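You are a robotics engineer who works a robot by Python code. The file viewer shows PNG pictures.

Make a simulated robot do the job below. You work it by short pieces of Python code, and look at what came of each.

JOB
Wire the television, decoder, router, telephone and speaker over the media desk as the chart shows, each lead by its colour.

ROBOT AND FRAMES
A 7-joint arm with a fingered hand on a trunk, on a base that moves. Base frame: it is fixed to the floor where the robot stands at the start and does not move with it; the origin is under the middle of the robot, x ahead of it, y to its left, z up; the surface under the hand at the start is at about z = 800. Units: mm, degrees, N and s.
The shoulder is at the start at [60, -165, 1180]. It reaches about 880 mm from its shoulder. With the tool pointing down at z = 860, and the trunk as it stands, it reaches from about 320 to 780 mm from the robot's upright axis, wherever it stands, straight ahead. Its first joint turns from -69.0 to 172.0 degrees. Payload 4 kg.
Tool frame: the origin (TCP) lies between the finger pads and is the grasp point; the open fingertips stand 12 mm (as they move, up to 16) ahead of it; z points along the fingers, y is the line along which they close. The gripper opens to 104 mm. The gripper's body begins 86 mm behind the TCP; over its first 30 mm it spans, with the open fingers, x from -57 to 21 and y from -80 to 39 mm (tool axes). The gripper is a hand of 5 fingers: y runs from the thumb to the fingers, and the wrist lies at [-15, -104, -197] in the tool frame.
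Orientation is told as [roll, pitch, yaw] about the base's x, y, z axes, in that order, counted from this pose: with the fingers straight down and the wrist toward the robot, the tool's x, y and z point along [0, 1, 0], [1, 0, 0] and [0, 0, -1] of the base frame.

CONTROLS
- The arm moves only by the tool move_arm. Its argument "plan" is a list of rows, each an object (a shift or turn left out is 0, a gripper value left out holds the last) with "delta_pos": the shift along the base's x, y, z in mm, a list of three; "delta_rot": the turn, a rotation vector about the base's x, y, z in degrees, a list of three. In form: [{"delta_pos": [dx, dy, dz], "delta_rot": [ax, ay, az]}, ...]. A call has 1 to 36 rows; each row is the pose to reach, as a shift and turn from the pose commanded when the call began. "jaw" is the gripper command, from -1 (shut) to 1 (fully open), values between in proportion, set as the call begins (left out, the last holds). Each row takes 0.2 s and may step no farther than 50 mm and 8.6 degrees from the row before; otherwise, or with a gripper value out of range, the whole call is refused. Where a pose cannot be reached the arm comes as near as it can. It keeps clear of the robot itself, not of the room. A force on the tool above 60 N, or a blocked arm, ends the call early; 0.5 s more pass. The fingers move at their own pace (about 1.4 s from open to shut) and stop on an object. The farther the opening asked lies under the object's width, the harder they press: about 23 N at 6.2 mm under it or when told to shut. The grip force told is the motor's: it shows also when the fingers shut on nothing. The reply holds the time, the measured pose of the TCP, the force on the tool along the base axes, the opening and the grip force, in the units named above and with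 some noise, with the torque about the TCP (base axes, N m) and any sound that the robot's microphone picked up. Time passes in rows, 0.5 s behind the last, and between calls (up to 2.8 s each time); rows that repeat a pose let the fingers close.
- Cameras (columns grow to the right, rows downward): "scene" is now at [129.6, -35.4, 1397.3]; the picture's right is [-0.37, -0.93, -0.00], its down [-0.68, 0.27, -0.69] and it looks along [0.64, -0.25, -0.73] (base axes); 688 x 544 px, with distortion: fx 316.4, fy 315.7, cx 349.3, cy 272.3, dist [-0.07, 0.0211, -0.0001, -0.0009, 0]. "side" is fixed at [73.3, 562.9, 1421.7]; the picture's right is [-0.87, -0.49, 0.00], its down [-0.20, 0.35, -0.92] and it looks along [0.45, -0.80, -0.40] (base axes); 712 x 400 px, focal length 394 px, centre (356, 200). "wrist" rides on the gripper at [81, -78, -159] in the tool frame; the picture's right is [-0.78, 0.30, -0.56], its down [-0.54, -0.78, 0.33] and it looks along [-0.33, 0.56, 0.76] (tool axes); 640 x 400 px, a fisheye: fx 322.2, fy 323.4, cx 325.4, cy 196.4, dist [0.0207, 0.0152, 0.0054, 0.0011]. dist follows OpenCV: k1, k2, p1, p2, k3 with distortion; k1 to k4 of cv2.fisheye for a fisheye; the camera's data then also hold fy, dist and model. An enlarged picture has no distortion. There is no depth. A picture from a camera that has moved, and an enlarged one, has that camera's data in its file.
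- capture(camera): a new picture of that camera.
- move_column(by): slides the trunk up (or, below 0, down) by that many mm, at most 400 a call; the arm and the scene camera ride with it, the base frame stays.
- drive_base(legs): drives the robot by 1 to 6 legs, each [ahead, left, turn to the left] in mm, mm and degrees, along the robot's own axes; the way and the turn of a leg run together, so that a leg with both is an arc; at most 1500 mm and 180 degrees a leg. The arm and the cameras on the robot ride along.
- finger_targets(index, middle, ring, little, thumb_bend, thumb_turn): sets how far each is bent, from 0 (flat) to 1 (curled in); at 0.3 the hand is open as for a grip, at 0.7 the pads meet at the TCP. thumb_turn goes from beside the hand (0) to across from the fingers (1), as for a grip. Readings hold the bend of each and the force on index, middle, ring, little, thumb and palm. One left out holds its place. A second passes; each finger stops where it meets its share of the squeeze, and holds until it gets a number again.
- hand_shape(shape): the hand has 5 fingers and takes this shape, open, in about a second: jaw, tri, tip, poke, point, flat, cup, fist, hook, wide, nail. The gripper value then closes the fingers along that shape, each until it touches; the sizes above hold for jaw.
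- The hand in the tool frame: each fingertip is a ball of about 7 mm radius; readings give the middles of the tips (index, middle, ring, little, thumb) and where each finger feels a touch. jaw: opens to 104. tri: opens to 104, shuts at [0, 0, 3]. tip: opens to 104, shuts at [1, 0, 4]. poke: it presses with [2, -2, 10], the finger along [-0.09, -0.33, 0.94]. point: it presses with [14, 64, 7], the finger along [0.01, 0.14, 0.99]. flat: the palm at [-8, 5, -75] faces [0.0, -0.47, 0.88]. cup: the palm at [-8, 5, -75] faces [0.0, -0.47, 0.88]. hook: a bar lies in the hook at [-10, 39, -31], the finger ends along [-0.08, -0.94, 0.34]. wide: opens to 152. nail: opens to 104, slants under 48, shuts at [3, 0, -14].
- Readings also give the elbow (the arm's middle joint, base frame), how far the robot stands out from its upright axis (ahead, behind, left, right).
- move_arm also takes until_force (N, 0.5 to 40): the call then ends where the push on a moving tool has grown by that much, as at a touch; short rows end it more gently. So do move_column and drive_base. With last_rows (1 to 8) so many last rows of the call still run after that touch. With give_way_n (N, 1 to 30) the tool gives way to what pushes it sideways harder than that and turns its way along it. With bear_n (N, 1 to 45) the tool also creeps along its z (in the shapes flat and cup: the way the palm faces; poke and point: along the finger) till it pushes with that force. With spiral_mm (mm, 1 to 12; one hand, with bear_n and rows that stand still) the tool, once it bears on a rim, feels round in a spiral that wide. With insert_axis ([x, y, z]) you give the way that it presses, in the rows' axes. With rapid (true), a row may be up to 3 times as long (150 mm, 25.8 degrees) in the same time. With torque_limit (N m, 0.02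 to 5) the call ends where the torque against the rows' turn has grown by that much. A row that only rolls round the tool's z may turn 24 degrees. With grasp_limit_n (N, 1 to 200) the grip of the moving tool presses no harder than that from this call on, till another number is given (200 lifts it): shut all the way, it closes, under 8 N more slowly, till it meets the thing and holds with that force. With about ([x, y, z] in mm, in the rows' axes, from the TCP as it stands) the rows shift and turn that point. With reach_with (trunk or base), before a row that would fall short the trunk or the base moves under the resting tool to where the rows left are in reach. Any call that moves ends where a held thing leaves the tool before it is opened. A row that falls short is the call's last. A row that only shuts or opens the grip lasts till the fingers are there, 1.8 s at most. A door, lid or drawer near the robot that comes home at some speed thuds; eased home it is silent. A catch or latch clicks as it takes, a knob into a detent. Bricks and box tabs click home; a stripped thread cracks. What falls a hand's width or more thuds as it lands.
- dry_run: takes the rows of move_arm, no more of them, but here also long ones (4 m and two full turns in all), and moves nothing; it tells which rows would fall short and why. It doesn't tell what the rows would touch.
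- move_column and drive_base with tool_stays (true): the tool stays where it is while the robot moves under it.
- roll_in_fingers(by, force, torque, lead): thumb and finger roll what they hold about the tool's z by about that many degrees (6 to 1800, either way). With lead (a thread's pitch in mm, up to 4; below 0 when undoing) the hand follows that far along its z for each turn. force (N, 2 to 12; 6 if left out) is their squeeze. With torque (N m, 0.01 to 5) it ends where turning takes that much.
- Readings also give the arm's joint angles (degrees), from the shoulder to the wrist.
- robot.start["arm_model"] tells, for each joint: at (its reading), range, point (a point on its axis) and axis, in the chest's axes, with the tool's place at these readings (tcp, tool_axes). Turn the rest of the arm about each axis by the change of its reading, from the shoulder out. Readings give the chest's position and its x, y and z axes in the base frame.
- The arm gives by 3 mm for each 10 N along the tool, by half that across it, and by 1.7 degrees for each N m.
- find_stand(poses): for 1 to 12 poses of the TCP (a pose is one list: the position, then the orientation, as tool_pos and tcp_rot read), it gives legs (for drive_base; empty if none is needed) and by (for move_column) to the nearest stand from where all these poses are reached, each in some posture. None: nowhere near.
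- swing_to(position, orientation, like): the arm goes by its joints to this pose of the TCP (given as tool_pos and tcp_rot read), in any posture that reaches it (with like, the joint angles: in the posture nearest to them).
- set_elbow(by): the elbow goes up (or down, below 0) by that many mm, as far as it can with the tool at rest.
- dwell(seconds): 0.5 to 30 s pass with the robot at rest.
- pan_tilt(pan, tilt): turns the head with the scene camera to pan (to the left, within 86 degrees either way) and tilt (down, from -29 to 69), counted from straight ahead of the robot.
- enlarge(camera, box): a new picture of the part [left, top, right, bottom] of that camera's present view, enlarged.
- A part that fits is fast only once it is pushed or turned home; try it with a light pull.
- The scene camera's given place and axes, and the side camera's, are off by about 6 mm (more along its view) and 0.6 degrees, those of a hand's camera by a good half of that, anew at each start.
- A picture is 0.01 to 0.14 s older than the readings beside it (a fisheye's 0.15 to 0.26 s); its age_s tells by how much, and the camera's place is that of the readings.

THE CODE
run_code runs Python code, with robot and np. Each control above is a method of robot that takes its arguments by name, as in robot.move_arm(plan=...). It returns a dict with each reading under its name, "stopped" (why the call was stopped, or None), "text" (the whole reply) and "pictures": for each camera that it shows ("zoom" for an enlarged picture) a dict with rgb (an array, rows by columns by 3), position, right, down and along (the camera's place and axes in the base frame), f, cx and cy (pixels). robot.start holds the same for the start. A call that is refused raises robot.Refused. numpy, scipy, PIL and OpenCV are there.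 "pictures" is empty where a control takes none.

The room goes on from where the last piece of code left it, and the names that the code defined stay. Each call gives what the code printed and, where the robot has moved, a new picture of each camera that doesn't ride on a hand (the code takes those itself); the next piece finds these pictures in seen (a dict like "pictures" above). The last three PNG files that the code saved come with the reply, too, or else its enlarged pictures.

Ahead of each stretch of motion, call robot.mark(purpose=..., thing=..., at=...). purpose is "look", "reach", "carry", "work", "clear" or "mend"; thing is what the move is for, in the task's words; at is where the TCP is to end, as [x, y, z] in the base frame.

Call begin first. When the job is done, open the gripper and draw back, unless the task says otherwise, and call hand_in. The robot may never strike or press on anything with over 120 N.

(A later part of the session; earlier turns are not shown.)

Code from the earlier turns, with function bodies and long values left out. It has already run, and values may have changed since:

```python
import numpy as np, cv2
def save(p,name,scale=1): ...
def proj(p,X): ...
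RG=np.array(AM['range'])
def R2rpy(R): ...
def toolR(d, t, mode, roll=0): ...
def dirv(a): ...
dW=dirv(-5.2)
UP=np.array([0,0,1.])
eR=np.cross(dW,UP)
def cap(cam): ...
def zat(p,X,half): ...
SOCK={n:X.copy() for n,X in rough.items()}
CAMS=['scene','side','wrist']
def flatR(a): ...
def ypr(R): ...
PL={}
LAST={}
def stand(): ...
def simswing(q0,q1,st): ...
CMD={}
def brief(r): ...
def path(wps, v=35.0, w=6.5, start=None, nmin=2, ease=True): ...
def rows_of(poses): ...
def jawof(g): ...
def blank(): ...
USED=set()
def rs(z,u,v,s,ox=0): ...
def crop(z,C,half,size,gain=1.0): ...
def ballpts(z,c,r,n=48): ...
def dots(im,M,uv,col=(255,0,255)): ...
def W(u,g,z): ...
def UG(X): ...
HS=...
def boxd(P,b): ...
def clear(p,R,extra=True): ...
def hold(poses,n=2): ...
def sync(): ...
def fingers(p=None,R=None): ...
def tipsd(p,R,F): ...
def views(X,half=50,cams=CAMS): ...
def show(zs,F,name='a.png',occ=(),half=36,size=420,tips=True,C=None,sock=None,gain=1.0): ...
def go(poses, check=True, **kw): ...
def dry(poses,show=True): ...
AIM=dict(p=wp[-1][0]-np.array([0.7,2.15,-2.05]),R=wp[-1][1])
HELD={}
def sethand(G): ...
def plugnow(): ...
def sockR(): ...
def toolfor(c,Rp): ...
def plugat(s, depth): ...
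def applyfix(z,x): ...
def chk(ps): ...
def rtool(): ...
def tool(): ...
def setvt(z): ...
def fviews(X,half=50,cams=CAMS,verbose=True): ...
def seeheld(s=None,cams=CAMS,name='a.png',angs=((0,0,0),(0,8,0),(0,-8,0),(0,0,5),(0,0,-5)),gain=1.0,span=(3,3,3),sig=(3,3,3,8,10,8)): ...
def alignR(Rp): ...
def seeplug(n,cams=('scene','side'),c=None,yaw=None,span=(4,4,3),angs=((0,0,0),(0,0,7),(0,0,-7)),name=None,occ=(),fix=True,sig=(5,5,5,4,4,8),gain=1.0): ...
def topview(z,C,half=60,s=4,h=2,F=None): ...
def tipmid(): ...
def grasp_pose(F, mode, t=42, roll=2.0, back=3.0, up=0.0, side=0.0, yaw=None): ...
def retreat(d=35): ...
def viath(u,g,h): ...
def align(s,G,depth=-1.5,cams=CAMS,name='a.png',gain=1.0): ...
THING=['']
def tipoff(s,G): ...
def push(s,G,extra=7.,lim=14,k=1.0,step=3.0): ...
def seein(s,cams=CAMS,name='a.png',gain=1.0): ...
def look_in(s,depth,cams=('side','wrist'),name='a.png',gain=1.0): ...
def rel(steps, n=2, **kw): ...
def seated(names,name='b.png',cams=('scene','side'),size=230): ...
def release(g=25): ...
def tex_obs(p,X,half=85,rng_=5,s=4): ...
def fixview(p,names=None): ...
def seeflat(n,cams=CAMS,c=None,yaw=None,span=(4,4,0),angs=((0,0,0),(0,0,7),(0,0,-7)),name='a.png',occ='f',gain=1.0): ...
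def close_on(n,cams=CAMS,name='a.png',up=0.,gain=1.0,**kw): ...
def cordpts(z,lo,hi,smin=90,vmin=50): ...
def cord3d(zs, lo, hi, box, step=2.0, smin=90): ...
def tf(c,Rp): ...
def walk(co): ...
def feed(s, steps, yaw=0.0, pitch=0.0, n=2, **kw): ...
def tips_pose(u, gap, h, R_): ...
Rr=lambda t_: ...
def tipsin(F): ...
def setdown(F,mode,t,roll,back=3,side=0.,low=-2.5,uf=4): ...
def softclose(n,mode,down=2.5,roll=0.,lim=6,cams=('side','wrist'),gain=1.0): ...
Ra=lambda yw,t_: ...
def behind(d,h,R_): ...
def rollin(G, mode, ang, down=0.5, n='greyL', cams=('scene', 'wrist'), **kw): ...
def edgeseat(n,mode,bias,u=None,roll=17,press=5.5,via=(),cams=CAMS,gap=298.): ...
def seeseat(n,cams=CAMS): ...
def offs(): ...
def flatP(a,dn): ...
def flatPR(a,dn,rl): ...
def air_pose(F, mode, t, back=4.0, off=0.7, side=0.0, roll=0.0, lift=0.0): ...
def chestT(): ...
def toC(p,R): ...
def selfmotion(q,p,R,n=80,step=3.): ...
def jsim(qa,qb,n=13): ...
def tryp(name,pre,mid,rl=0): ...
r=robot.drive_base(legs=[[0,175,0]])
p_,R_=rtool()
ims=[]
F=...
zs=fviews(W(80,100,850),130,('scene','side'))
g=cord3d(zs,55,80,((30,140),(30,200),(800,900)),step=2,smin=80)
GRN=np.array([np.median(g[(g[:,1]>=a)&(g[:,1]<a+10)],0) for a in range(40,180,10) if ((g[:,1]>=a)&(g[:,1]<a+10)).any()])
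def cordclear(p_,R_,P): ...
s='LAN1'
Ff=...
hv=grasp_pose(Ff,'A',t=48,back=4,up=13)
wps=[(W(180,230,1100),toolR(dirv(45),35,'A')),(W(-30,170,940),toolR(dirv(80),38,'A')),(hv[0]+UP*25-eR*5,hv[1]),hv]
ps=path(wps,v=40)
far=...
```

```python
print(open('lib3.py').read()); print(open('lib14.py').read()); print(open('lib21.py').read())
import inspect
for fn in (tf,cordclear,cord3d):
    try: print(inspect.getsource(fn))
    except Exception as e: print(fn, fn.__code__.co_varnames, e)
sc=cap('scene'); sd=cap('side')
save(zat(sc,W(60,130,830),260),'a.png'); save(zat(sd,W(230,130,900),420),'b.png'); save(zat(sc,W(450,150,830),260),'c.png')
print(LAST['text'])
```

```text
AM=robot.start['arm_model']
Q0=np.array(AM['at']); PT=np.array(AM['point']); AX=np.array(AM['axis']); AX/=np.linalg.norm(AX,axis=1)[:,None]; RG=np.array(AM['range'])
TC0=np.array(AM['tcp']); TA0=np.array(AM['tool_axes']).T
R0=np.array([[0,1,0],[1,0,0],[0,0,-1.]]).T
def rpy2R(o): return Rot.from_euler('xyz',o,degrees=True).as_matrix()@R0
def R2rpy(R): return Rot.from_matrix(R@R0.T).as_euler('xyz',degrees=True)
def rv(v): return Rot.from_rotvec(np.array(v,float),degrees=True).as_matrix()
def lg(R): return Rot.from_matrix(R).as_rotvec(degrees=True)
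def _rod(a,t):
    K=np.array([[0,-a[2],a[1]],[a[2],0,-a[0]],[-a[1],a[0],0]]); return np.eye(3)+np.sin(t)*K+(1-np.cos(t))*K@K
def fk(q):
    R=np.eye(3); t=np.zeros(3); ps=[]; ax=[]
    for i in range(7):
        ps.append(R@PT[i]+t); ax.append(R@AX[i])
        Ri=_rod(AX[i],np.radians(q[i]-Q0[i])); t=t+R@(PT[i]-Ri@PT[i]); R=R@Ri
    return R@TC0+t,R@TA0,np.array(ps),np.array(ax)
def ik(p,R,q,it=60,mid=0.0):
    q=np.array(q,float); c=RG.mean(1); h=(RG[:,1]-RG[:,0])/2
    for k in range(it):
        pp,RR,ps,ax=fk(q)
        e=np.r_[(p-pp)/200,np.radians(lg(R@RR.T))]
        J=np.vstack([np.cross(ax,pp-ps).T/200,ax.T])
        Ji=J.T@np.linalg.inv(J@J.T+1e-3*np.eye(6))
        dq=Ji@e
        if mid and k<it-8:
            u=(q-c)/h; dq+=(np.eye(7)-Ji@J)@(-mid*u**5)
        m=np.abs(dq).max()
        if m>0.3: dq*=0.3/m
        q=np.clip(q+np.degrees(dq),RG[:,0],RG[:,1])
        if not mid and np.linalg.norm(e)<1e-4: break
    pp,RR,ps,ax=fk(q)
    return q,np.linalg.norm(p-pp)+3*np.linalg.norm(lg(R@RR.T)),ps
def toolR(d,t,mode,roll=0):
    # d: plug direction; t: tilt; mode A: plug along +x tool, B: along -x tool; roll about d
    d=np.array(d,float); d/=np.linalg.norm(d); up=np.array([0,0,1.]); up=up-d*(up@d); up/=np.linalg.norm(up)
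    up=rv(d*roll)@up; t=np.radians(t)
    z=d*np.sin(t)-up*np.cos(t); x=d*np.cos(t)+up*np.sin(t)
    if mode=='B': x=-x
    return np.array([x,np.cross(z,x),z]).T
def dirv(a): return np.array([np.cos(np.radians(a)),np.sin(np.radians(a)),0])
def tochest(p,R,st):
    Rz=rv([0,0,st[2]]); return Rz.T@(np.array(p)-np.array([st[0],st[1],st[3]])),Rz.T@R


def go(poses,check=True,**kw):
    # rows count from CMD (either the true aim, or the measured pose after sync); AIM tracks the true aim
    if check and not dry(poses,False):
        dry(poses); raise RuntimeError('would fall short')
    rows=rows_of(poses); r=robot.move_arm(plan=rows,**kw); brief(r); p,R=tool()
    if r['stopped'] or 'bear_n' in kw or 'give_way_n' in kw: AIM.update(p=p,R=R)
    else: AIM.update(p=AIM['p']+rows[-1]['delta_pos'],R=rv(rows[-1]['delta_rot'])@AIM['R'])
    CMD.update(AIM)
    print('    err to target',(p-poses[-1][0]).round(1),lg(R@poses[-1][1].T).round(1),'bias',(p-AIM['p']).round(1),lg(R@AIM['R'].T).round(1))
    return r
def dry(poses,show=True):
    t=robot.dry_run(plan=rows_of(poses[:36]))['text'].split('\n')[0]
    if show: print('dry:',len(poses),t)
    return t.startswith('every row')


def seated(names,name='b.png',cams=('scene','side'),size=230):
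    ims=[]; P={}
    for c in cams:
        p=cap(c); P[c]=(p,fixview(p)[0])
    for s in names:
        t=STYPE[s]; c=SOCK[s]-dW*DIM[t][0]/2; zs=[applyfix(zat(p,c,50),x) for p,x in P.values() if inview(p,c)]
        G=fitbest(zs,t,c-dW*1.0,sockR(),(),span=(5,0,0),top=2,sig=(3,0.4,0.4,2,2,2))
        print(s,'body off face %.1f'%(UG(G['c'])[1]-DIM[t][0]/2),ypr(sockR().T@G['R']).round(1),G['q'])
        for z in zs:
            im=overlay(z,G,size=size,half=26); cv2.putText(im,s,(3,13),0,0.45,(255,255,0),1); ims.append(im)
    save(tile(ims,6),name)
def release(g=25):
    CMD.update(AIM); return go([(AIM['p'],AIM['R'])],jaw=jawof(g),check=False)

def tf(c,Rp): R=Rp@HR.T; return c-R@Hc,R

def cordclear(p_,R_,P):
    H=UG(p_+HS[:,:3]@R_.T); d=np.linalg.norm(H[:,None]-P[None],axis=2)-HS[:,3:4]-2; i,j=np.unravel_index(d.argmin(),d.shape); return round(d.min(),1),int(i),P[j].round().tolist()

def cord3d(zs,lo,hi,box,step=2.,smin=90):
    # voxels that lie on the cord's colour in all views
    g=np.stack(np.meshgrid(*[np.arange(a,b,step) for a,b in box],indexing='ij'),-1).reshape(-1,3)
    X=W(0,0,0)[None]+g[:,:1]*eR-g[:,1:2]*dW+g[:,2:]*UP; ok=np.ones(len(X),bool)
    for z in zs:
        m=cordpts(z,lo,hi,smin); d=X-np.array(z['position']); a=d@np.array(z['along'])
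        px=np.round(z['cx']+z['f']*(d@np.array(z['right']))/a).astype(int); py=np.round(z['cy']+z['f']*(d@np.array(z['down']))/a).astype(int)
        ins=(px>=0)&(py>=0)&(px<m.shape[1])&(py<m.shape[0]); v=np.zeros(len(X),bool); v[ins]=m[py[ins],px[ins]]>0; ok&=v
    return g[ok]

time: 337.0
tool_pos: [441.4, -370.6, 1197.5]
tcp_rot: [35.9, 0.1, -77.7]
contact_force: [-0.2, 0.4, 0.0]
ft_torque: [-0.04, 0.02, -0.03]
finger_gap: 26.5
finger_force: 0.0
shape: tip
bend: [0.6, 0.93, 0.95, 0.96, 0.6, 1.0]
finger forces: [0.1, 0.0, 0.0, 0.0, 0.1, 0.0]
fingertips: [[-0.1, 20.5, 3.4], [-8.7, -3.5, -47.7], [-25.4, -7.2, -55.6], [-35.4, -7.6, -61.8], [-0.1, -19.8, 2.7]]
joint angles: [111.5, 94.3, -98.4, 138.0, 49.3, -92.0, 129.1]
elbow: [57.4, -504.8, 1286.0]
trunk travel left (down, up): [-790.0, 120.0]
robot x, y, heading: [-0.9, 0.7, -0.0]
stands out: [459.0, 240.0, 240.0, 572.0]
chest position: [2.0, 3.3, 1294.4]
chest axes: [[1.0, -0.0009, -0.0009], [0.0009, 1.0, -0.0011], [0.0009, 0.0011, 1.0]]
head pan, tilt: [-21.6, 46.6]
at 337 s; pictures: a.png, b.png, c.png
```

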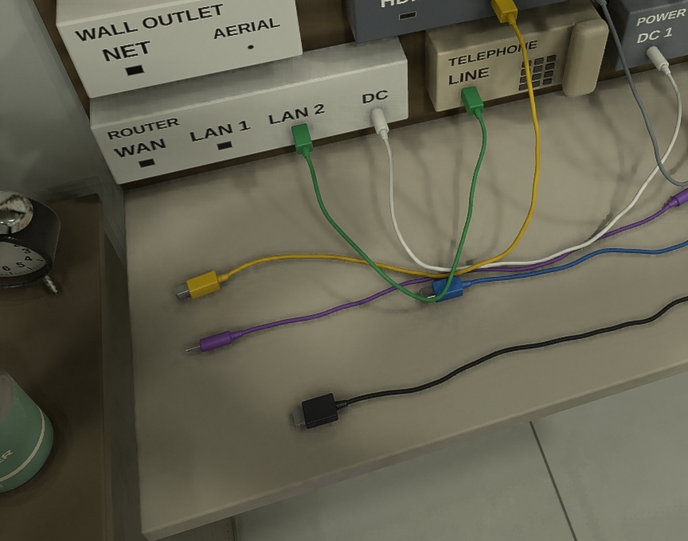

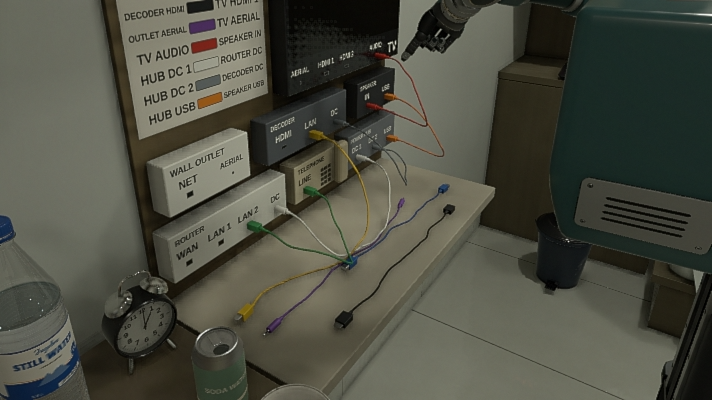

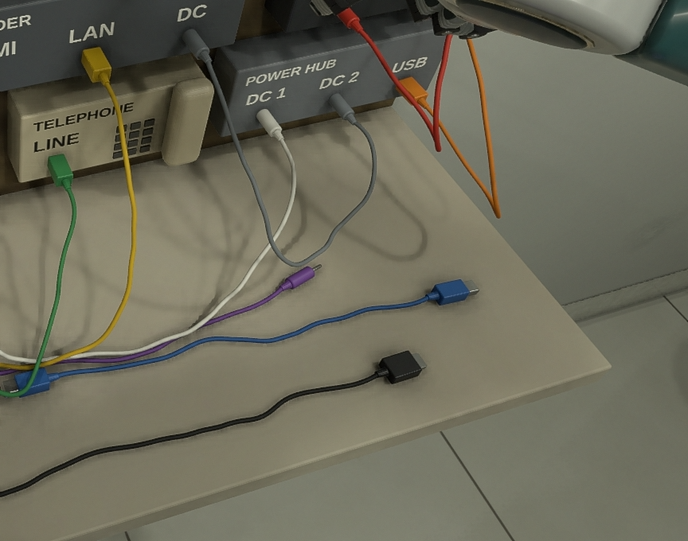

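```python
F=PL['yellowL']; print(UG(F['c']),ypr(F['R']))
Ff=dict(F); Ff['R']=flatR(ypr(F['R'])[0])
gp=grasp_pose(Ff,'A',t=43,back=4,up=.6)
print('gp',UG(gp[0]).round(1),clear(*gp),cordclear(*gp,GRN))
print('tips',[(F['R'].T@(gp[0]+gp[1]@np.array(k)-F['c'])).round(1) for k in ([0,7,3.4+0.5],[0,-8,3])])
HR=gp[1].T@F['R']; Hc=gp[1].T@(F['c']-gp[0]); print(Hc.round(1),HR.round(2))
hv=(gp[0]+UP*22-dW*0,gp[1])
print(UG(AIM['p']),UG(CMD['p']))
for wp in ([(W(150,170,1090),toolR(dirv(45),36,'A')),(W(-20,130,920),toolR(dirv(85),40,'A'))],
           [(W(170,160,1080),toolR(dirv(40),32,'A')),(W(-30,130,920),toolR(dirv(85),38,'A'))],
           [(W(200,165,1080),toolR(dirv(35),36,'A')),(W(-30,130,930),toolR(dirv(80),38,'A'))]):
    ps=path(wp+[hv],v=40,w=7); chk(ps); dry(ps)
    print(min(cordclear(a,b,GRN)[0] for a,b in ps))
```

```text
[-75.17321703  97.92511417 807.42551779] [ 92.79736258   1.52172772 -88.30452545]
gp [-68.8  96.2 811.8] (39.6, 'plugLAN2', 11.8) (np.float64(4.8), 23, [60.0, 114.0, 870.0])
tips [array([-3.8, -1.4, -7.9]), array([-4.4, -2.5,  7.1])]
[ 1.8 -0.9  7.7] [[ 0.75 -0.66 -0.02]
 [-0.    0.02 -1.  ]
 [ 0.66  0.75  0.02]]
[ 332.79640286  180.95598547 1197.5       ] [ 332.79640286  180.95598547 1197.5       ]
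rows 16 min clearance (24.6, 'plugLAN2') desk 33.8
dry: 16 every row is in reach
4.1
rows 16 min clearance (25.2, 'plugLAN2') desk 33.8
dry: 16 every row is in reach
4.1
rows 16 min clearance (25.5, 'plugLAN2') desk 33.8
dry: 16 every row is in reach
4.1
at 337 s; pictures: scene, side
```

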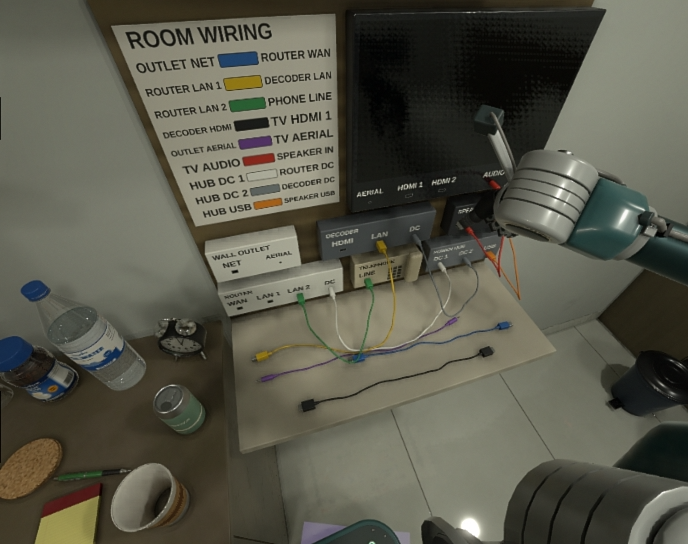

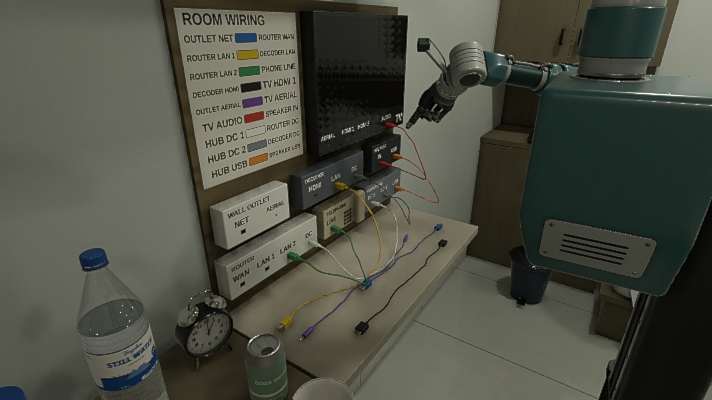

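```python
wp=[(W(170,160,1080),toolR(dirv(40),34,'A')),(W(-25,130,925),toolR(dirv(83),40,'A'))]
ps=path(wp+[hv],v=40,w=7)
cw=[tf(W(-76,97,825),F['R']),tf(W(-65,95,865),flatPR(60,0,-62)),tf(W(-42,80,886),flatPR(25,0,-28)),tf(SOCK['LAN1']-dW*50,sockR()),tf(SOCK['LAN1']-dW*10,sockR())]
ps2=path(cw,v=40,w=10,start=gp,ease=False)
print(len(ps),len(ps2)); chk(ps2); print([cordclear(a,b,GRN)[0] for a,b in ps2])
dry(ps+[gp]+ps2)
print(R2rpy(cw[-1][1]).round(1), UG(cw[-1][0]+cw[-1][1]@np.array([-15,-104,-197.])).round(), UG(cw[-1][0]+cw[-1][1]@np.array([81,-78,-159.])).round())
print([clear(a,b) for a,b in ps2[-4:]])
blank()
```

```text
16 15
rows 15 min clearance (14.5, 'router') desk 42.9
[np.float64(6.2), np.float64(8.2), np.float64(4.7), np.float64(6.1), np.float64(10.2), np.float64(13.0), np.float64(13.6), np.float64(10.0), np.float64(6.0), np.float64(0.1), np.float64(-2.8), np.float64(-5.0), np.float64(-6.2), np.float64(-4.6), np.float64(-5.4)]
dry: 32 every row is in reach
[-137.8   88.7   85.9] [116. 158. 989.] [151.  61. 962.]
[(48.6, 'plugLAN2', 52.1), (52.7, 'plugLAN2', 48.4), (47.2, 'plugLAN2', 45.5), (14.5, 'router', 45.5)]
at 337 s; pictures: scene, side, z.png
```

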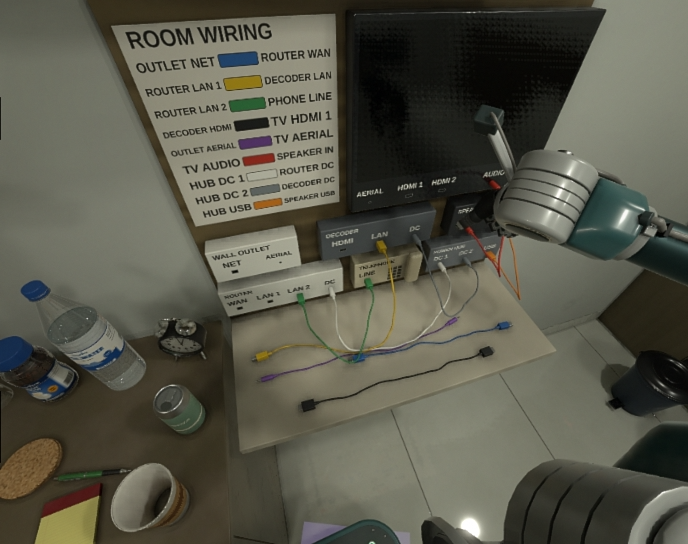

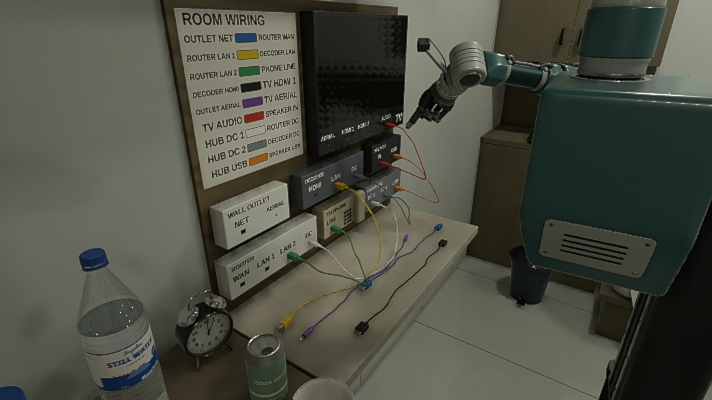

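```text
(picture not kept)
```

```python
robot.mark(purpose='reach',thing='yellow lead, free plug',at=gp[0].round().tolist())
r=go(hold(ps,2))
F=seeplug('yellowL',CAMS,span=(3,3,1),angs=((0,0,0),(0,5,0),(0,-5,0)),name='a.png',occ='f',sig=(3,3,0.5,4,4,4))
p_,R_=tool(); print(UG(p_))
```

```text
t 340.7 pos [558.9, 18.2, 832.7] rot [43.2, 0.7, 3.0] F [0.7, 0.0, -0.4] gap 26.5 grip 0.2 q [62, 36, -107, 84, -7, -12, 139]  
    err to target [-0.3 -4.4 -1.1] [0.2 0.1 0.2] bias [-0.3 -4.4 -1.1] [0.2 0.1 0.2]
    scene 6 [-0.05  0.02  0.12 -0.    0.   -0.01];    side 6 [ 0.03 -0.01  0.05  0.   -0.   -0.01];    wrist 16 [-1.5   0.57 -0.79 -0.07 -0.04  0.01]; seen-read [-0.1  1.6  0.2] seen-aim [-0.3 -2.8 -0.9]
yellowL u,gap,z [-75.1  98.  807.5] ypr [ 92.9   1.5 -88.3] desk 800.7 [0.92, 0.88, 0.87] sd [0.06 0.12 0.07 0.57 0.27 0.45]
[-65.99179923  96.26711554 832.85452497]
at 341 s; pictures: scene, side, a.png
```

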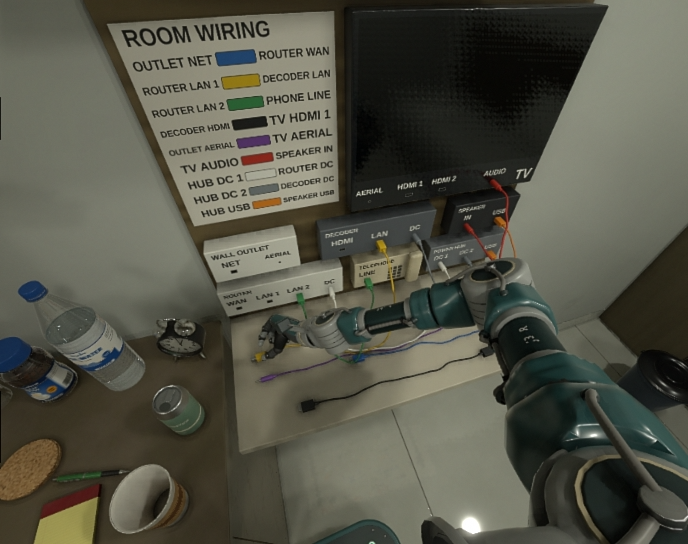

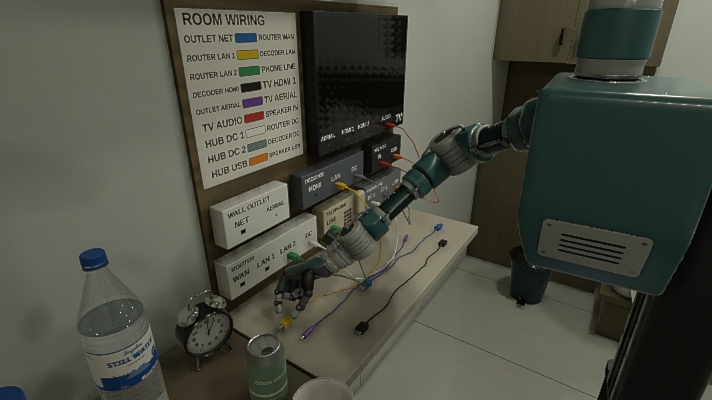

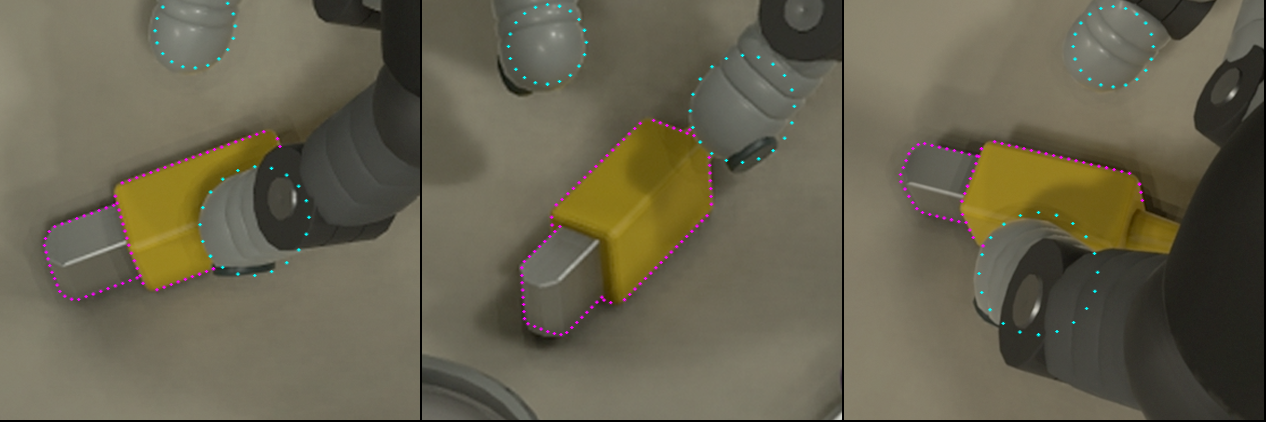

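```python
Ff=dict(F); Ff['R']=flatR(ypr(F['R'])[0])
gp=grasp_pose(Ff,'A',t=43,back=4,up=.1)
sync(); r=go(hold(path([gp],v=5,w=2),1),until_force=4)
CMD.update(AIM); go([(AIM['p'],AIM['R'])]*3,jaw=-1,check=False)
G=seeplug('yellowL',CAMS,span=(3,1,3),angs=((0,0,0),(0,5,0),(0,-5,0)),name='a.png',occ='f',sig=(3,1,2,4,4,4)); tipsin(G); sethand(G); print(HELD['c'].round(1))
```

```text
t 342.3 pos [559.8, 21.3, 813.0] rot [43.2, 0.5, 2.8] F [0.1, 0.0, 1.2] gap 26.4 grip 0.0 q [58, 34, -103, 80, -9, -10, 138]  
    err to target [ 0.8 -1.3  1.7] [ 0.2 -0.1 -0.1] bias [ 0.4 -4.1  0.8] [ 0.4 -0.1 -0. ]
t 343.4 pos [559.8, 20.9, 812.5] rot [43.0, 0.6, 2.6] F [-0.3, -0.5, 0.1] gap 12.9 grip 14.2 q [58, 34, -104, 80, -9, -10, 138]  
    err to target [ 0.4 -4.5  0.3] [ 0.2 -0.  -0.2] bias [ 0.4 -4.5  0.3] [ 0.2 -0.  -0.2]
    scene 6 [-0.01  0.01  0.01 -0.    0.   -0.  ];    side 6 [ 0.03 -0.    0.03 -0.   -0.   -0.01];    wrist 14 [-1.21  0.04 -1.14 -0.05  0.02 -0.02]; seen-read [-0.4  1.6 -1.1] seen-aim [ 0.  -2.8 -0.8]
yellowL u,gap,z [-75.3  96.9 807.8] ypr [ 91.8   0.4 -89.5] desk 800.9 [0.89, 0.85, 0.88] sd [0.06 0.11 0.08 0.68 0.31 0.46]
tips in plug frame [array([ -3. ,  -2.2, -11.4]), array([-4.2, -2.1, 12.4])] forces [7.8, 0.1, 0.0, 0.0, 8.1, 0.0] F [-0.3, -0.5, 0.1] [-0.15, -0.12, 0.57] touch-centre [array([-1.1,  0.9,  4. ]), array([-0.8,  0.3, -4.7])]
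[ 2.3 -0.1  7.1]
at 343 s; pictures: scene, side, a.png
```

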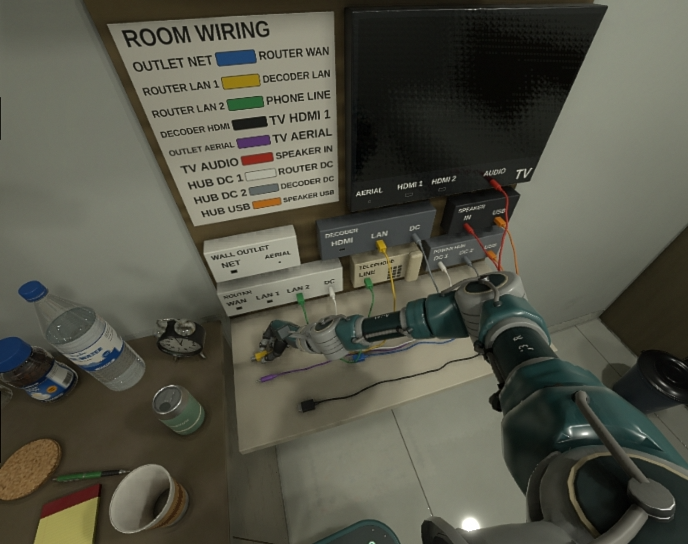

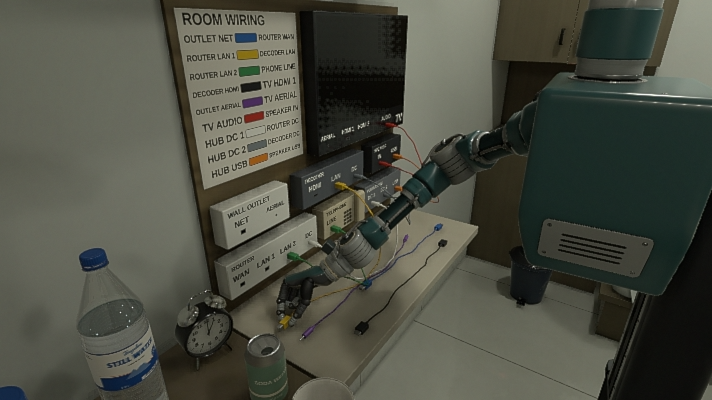

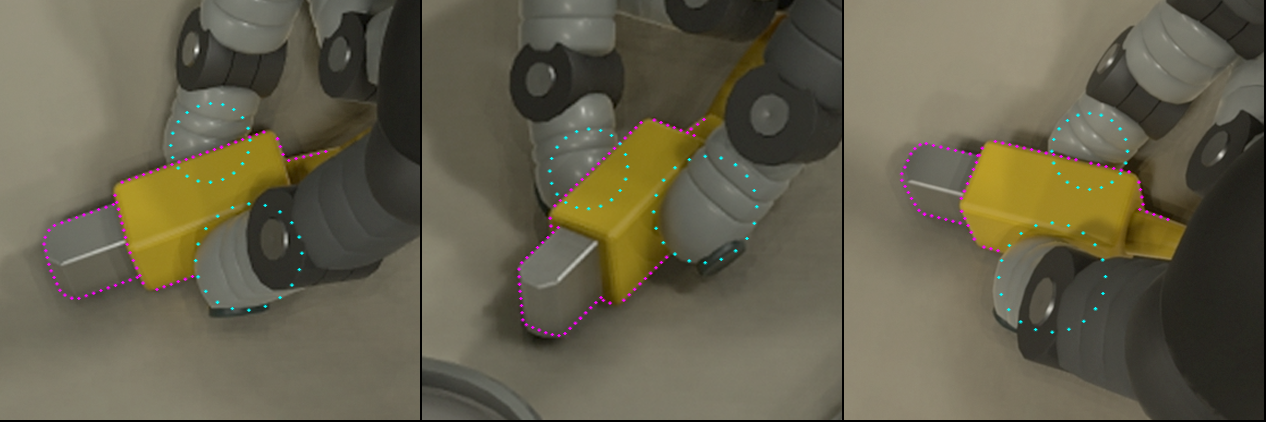

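```python
THING[0]='yellow lead, plug'
cw=[toolfor(W(-76,97,825),G['R']),toolfor(W(-65,95,865),flatPR(60,0,-62)),toolfor(W(-42,80,886),flatPR(25,0,-28)),toolfor(plugat('LAN1',-22)+UP*.5,flatPR(-2,0,-3)),toolfor(plugat('LAN1',-9),sockR())]
sync(); ps=path(cw,v=22,w=6); chk(ps); print([float(cordclear(a,b,GRN)[0]) for a,b in ps])
robot.mark(purpose='carry',thing='yellow lead, plug to router LAN 1',at=cw[-1][0].round().tolist())
r=go(hold(ps,2)); G=seeheld('LAN1',angs=((0,0,0),(0,0,8),(0,0,-8),(0,5,0),(0,-5,0)),sig=(3,3,3,8,8,12))
```

```text
rows 25 min clearance (24.6, 'plugLAN2') desk 22.1
[6.3, 5.2, 9.0, 8.2, 5.4, 4.1, 5.6, 6.5, 9.3, 10.9, 13.0, 12.9, 11.5, 9.9, 8.6, 5.7, 1.8, -0.6, -1.6, -5.1, -6.4, -7.3, -8.7, -7.5, -5.1]
t 349.0 pos [610.9, -26.3, 886.9] rot [-177.8, 88.7, 44.9] F [0.3, -0.1, 0.5] gap 12.5 grip 10.1 q [24, 33, -48, 90, 47, -31, 171]  
    err to target [ 1.9 -0.3 -2.1] [0.3 0.  0.2] bias [ 1.9 -3.2 -3. ] [ 0.2  0.2 -0.1]
    scene 6 [-0.02  0.    0.01  0.   -0.   -0.01];    side 6 [ 0.03 -0.    0.06  0.   -0.   -0.  ];    wrist 20 [ 0.65  0.71 -0.11  0.01 -0.04 -0.08]; seen-read [-2.4  2.   0.2] seen-aim [-0.5 -1.2 -2.7]
plug [-29.   37.4 887.6] moved in hand [-0.9 -0.8  0.2] [ 1.  -2.3  0.5] q [0.67, 0.8, 0.94] sd [0.07 0.05 0.05 0.61 0.2  0.2 ]
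tip to socket (right, gap, up) [-1.2  10.5  -0.56] yaw,pitch,roll [0.8 2.4 1.3]
at 349 s; pictures: scene, side, a.png
```

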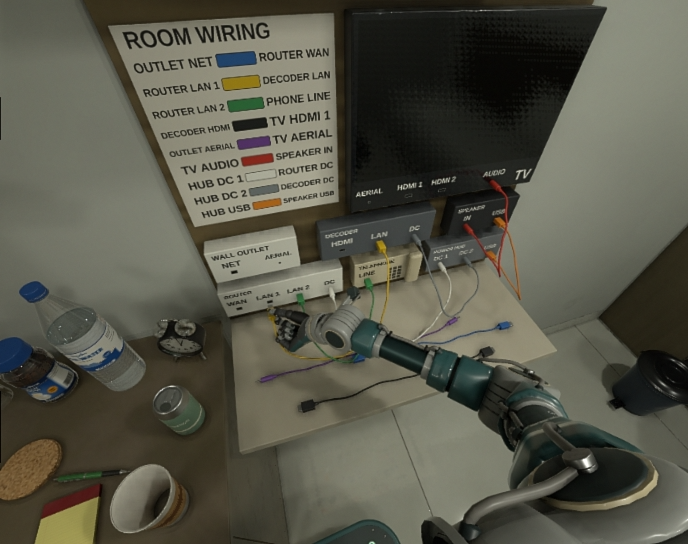

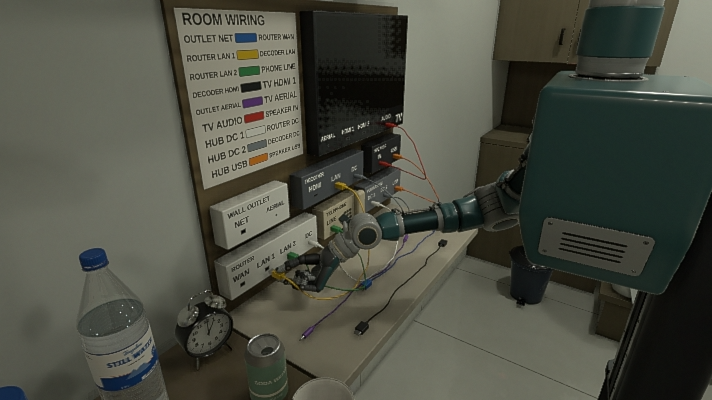

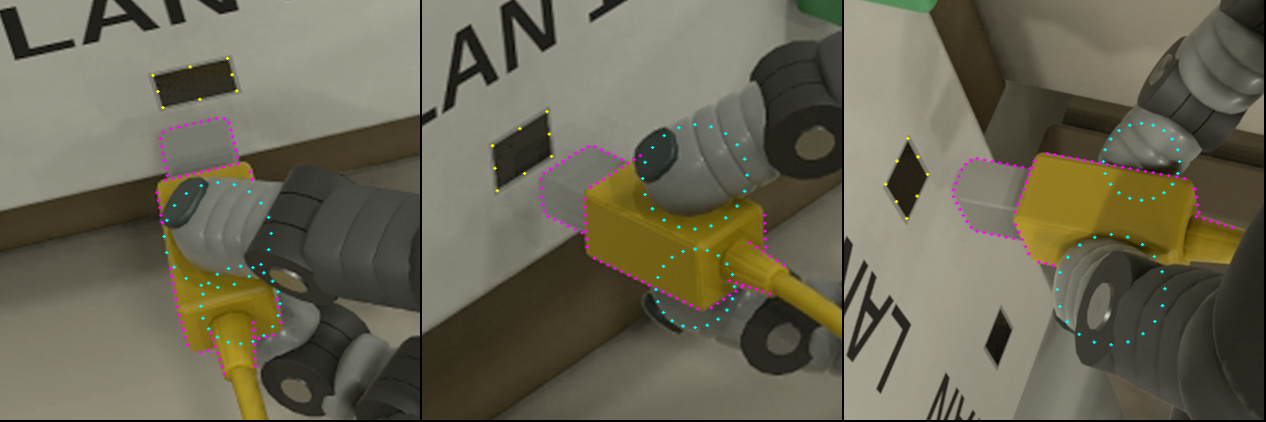

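```python
print(RG[6],LAST['finger forces'])
G=align('LAN1',G); print(LAST['finger forces']); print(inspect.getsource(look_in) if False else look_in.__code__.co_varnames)
```

```text
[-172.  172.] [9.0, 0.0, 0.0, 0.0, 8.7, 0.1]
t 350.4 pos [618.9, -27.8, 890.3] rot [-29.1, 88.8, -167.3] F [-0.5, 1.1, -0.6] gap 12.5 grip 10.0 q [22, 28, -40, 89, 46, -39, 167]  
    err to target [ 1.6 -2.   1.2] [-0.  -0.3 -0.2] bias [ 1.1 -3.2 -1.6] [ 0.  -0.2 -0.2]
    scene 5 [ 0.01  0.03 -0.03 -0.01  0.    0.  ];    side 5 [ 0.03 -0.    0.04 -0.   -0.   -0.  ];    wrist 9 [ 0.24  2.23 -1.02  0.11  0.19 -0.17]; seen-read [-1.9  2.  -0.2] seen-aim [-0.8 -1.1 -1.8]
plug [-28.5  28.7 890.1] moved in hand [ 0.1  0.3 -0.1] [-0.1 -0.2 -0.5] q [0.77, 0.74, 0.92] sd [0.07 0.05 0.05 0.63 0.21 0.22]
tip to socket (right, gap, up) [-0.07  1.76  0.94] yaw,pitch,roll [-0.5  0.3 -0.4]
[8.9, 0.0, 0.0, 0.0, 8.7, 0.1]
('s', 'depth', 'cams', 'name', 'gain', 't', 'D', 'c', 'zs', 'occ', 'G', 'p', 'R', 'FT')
at 350 s; pictures: scene, side, a.png
```

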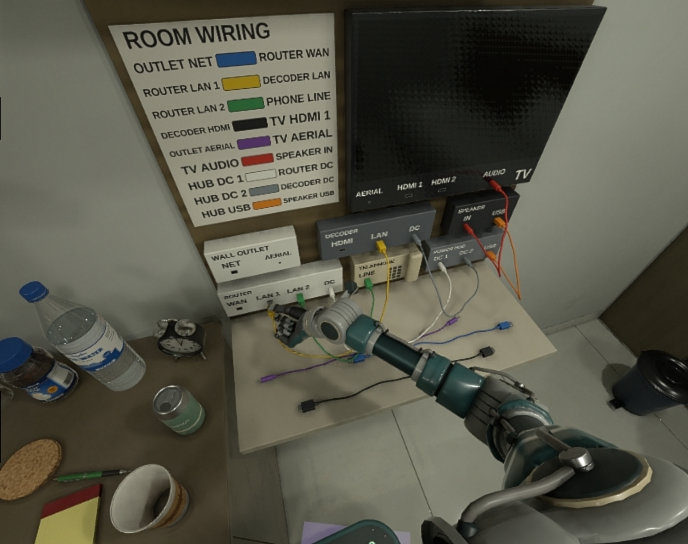

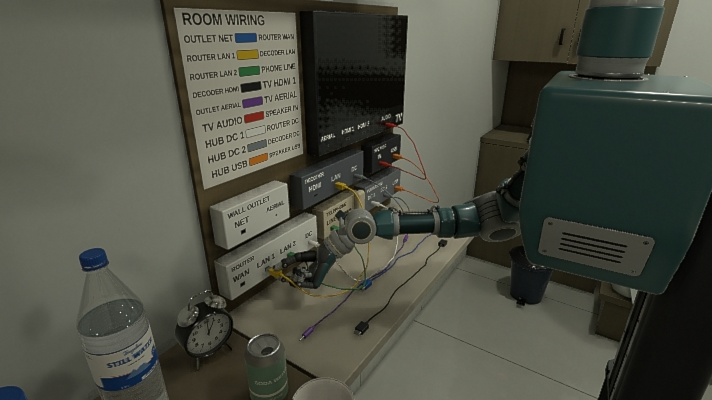

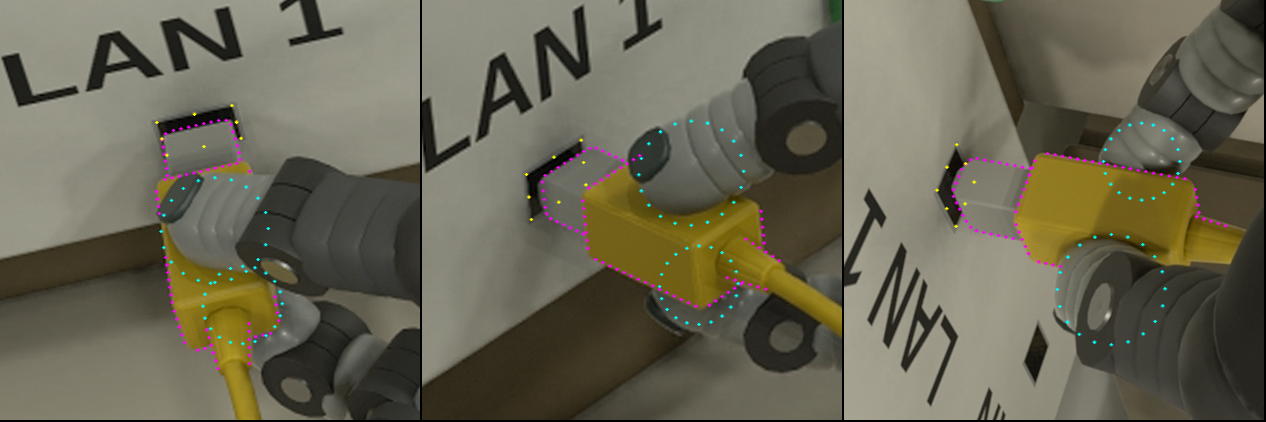

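```python
sethand(G)
r=feed('LAN1',[(d,0,-.8) for d in (0.8,3.5,7,10.5,14,17,19.5)],until_force=14)
G=look_in('LAN1',13)
```

```text
t 352.5 pos [630.1, -28.4, 887.6] rot [-41.5, 88.2, -179.3] F [-7.2, -1.1, 1.9] gap 11.1 grip 23.2 q [19, 21, -30, 86, 47, -44, 156] STOP stopped in row 8: the force on the tool changed by as much as was asked; the commanded pose now lies on the row's line, as far along as the tool got
    err to target [-7.1 -2.2 -3.5] [0.3 0.4 0.2] bias [0. 0. 0.] [0. 0. 0.]
F(in,right,up) [-7.1  1.7  1.9] [20.0, 0.1, 0.0, 0.0, 23.5, 0.1] [1.6, 11.2, 3.3] [-2.4, -11.0, 2.4]
    side 5 [ 0.03 -0.    0.05 -0.   -0.   -0.  ];    wrist 17 [-0.02  1.8   0.82  0.04 -0.09 -0.06]; seen-read [-1.7  1.5  0.2] seen-aim [-1.7  1.5  0.2]
tip [-0.3 -6.7  0.5] ypr [-0.8  4.9 -0.8] [0.9, 0.96] pinch [-1.2 -1.3  0.3]
at 353 s; pictures: scene, side, a.png
```

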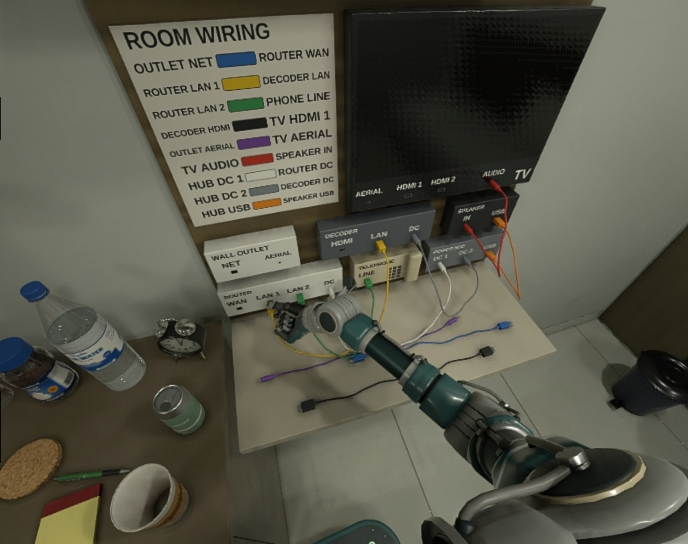

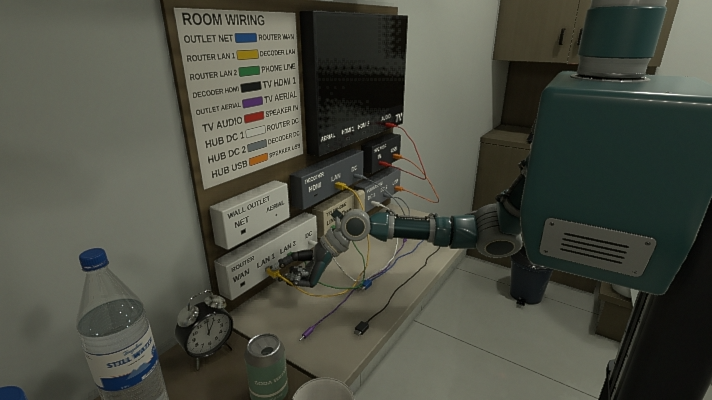

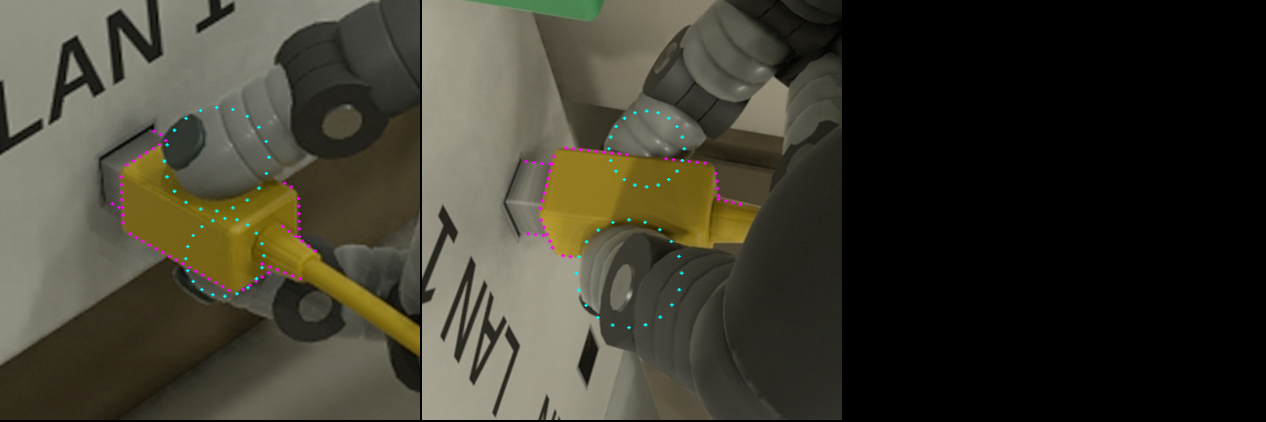

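```python
r=feed('LAN1',[(-0.5,0,.5),(0,0,1),(2,0,1),(4.5,0,1),(7,0,1)],pitch=-4.5,until_force=9)
G=look_in('LAN1',11)
```

```text
t 354.4 pos [630.7, -28.4, 889.5] rot [-46.9, 83.7, 175.6] F [-6.8, 0.6, 2.6] gap 11.0 grip 22.8 q [21, 21, -29, 85, 49, -50, 158] STOP stopped in row 7: the force on the tool changed by as much as was asked; the commanded pose now lies on the row's line, as far along as the tool got
    err to target [-6.3  0.6 -0.9] [ 0.2 -0.   0.3] bias [0. 0. 0.] [0. 0. 0.]
F(in,right,up) [-14.8   2.9   0.5] [20.9, 0.1, 0.1, 0.0, 24.1, 0.0] [1.6, 11.2, 3.3] [-2.6, -10.3, 1.0]
    side 5 [ 0.03 -0.    0.05 -0.   -0.   -0.  ];    wrist 9 [ 1.21  1.21 -0.19 -0.02  0.05 -0.02]; seen-read [-1.5  0.9 -0.6] seen-aim [-1.5  0.9 -0.6]
tip [-0.3 -7.2  0.4] ypr [-0.2  3.5 -1.2] [0.89, 0.96] pinch [-1.4 -2.   0.3]
at 354 s; pictures: scene, side, a.png
```

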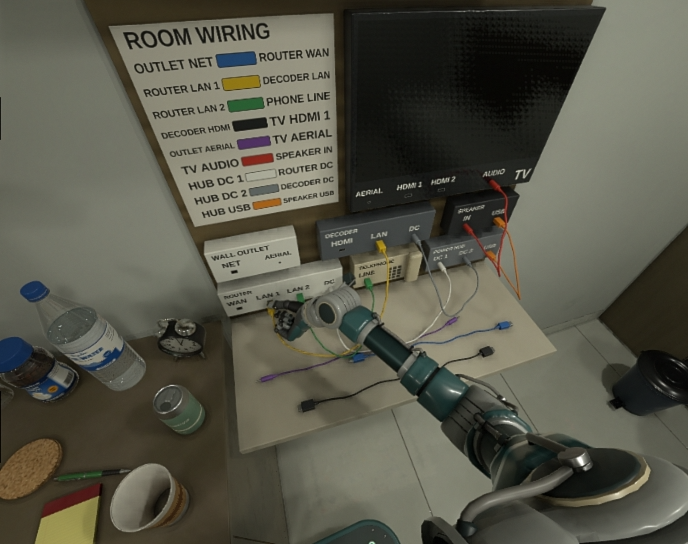

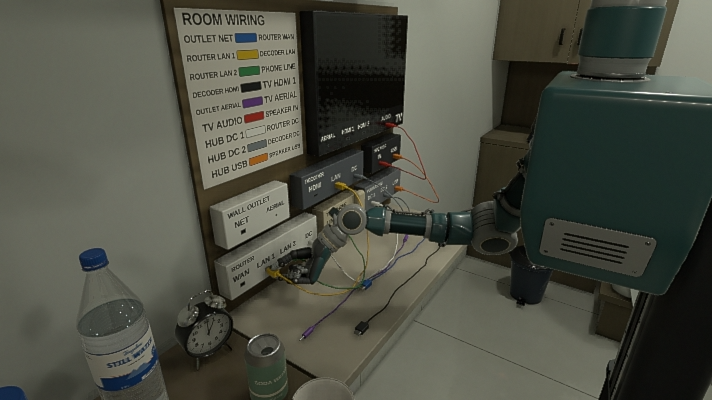

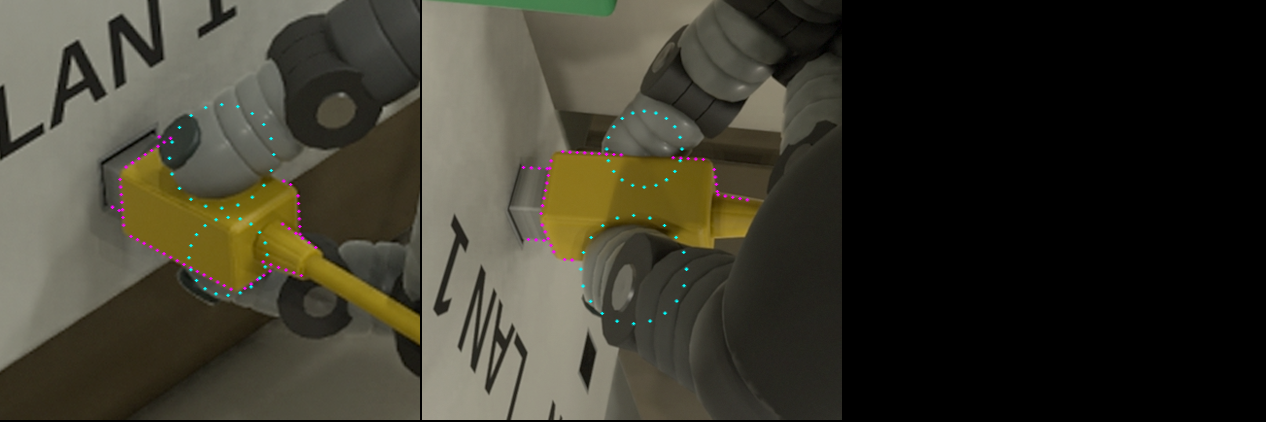

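```python
r=feed('LAN1',[(-1.5,0.4,0.8),(-1.8,0.6,1.6),(-1,0.6,1.6)],pitch=-1)
G=look_in('LAN1',8)
```

```text
t 355.4 pos [628.8, -30.5, 890.0] rot [-44.8, 82.6, 177.6] F [-2.3, 1.3, -1.5] gap 11.0 grip 23.3 q [22, 22, -29, 86, 49, -51, 159]  
    err to target [-0.8 -1.6 -1.5] [-0.3  0.1 -0.1] bias [-0.8 -1.6 -1.5] [-0.3  0.1 -0.1]
F(in,right,up) [-2.9 -0.5 -0.6] [22.0, 0.0, 0.0, 0.0, 22.0, 0.0] [1.6, 11.2, 3.3] [-2.6, -10.3, 1.0]
    side 5 [ 0.03 -0.    0.05 -0.   -0.   -0.  ];    wrist 13 [ 0.57  1.54 -0.88  0.23 -0.11 -0.05]; seen-read [-0.1  2.6  0.1] seen-aim [-1.   1.  -1.4]
tip [-0.1 -7.2  0.2] ypr [ 0.1  1.3 -1.7] [0.86, 0.97] pinch [-2.  -2.1  0.5]
at 355 s; pictures: scene, side, a.png
```

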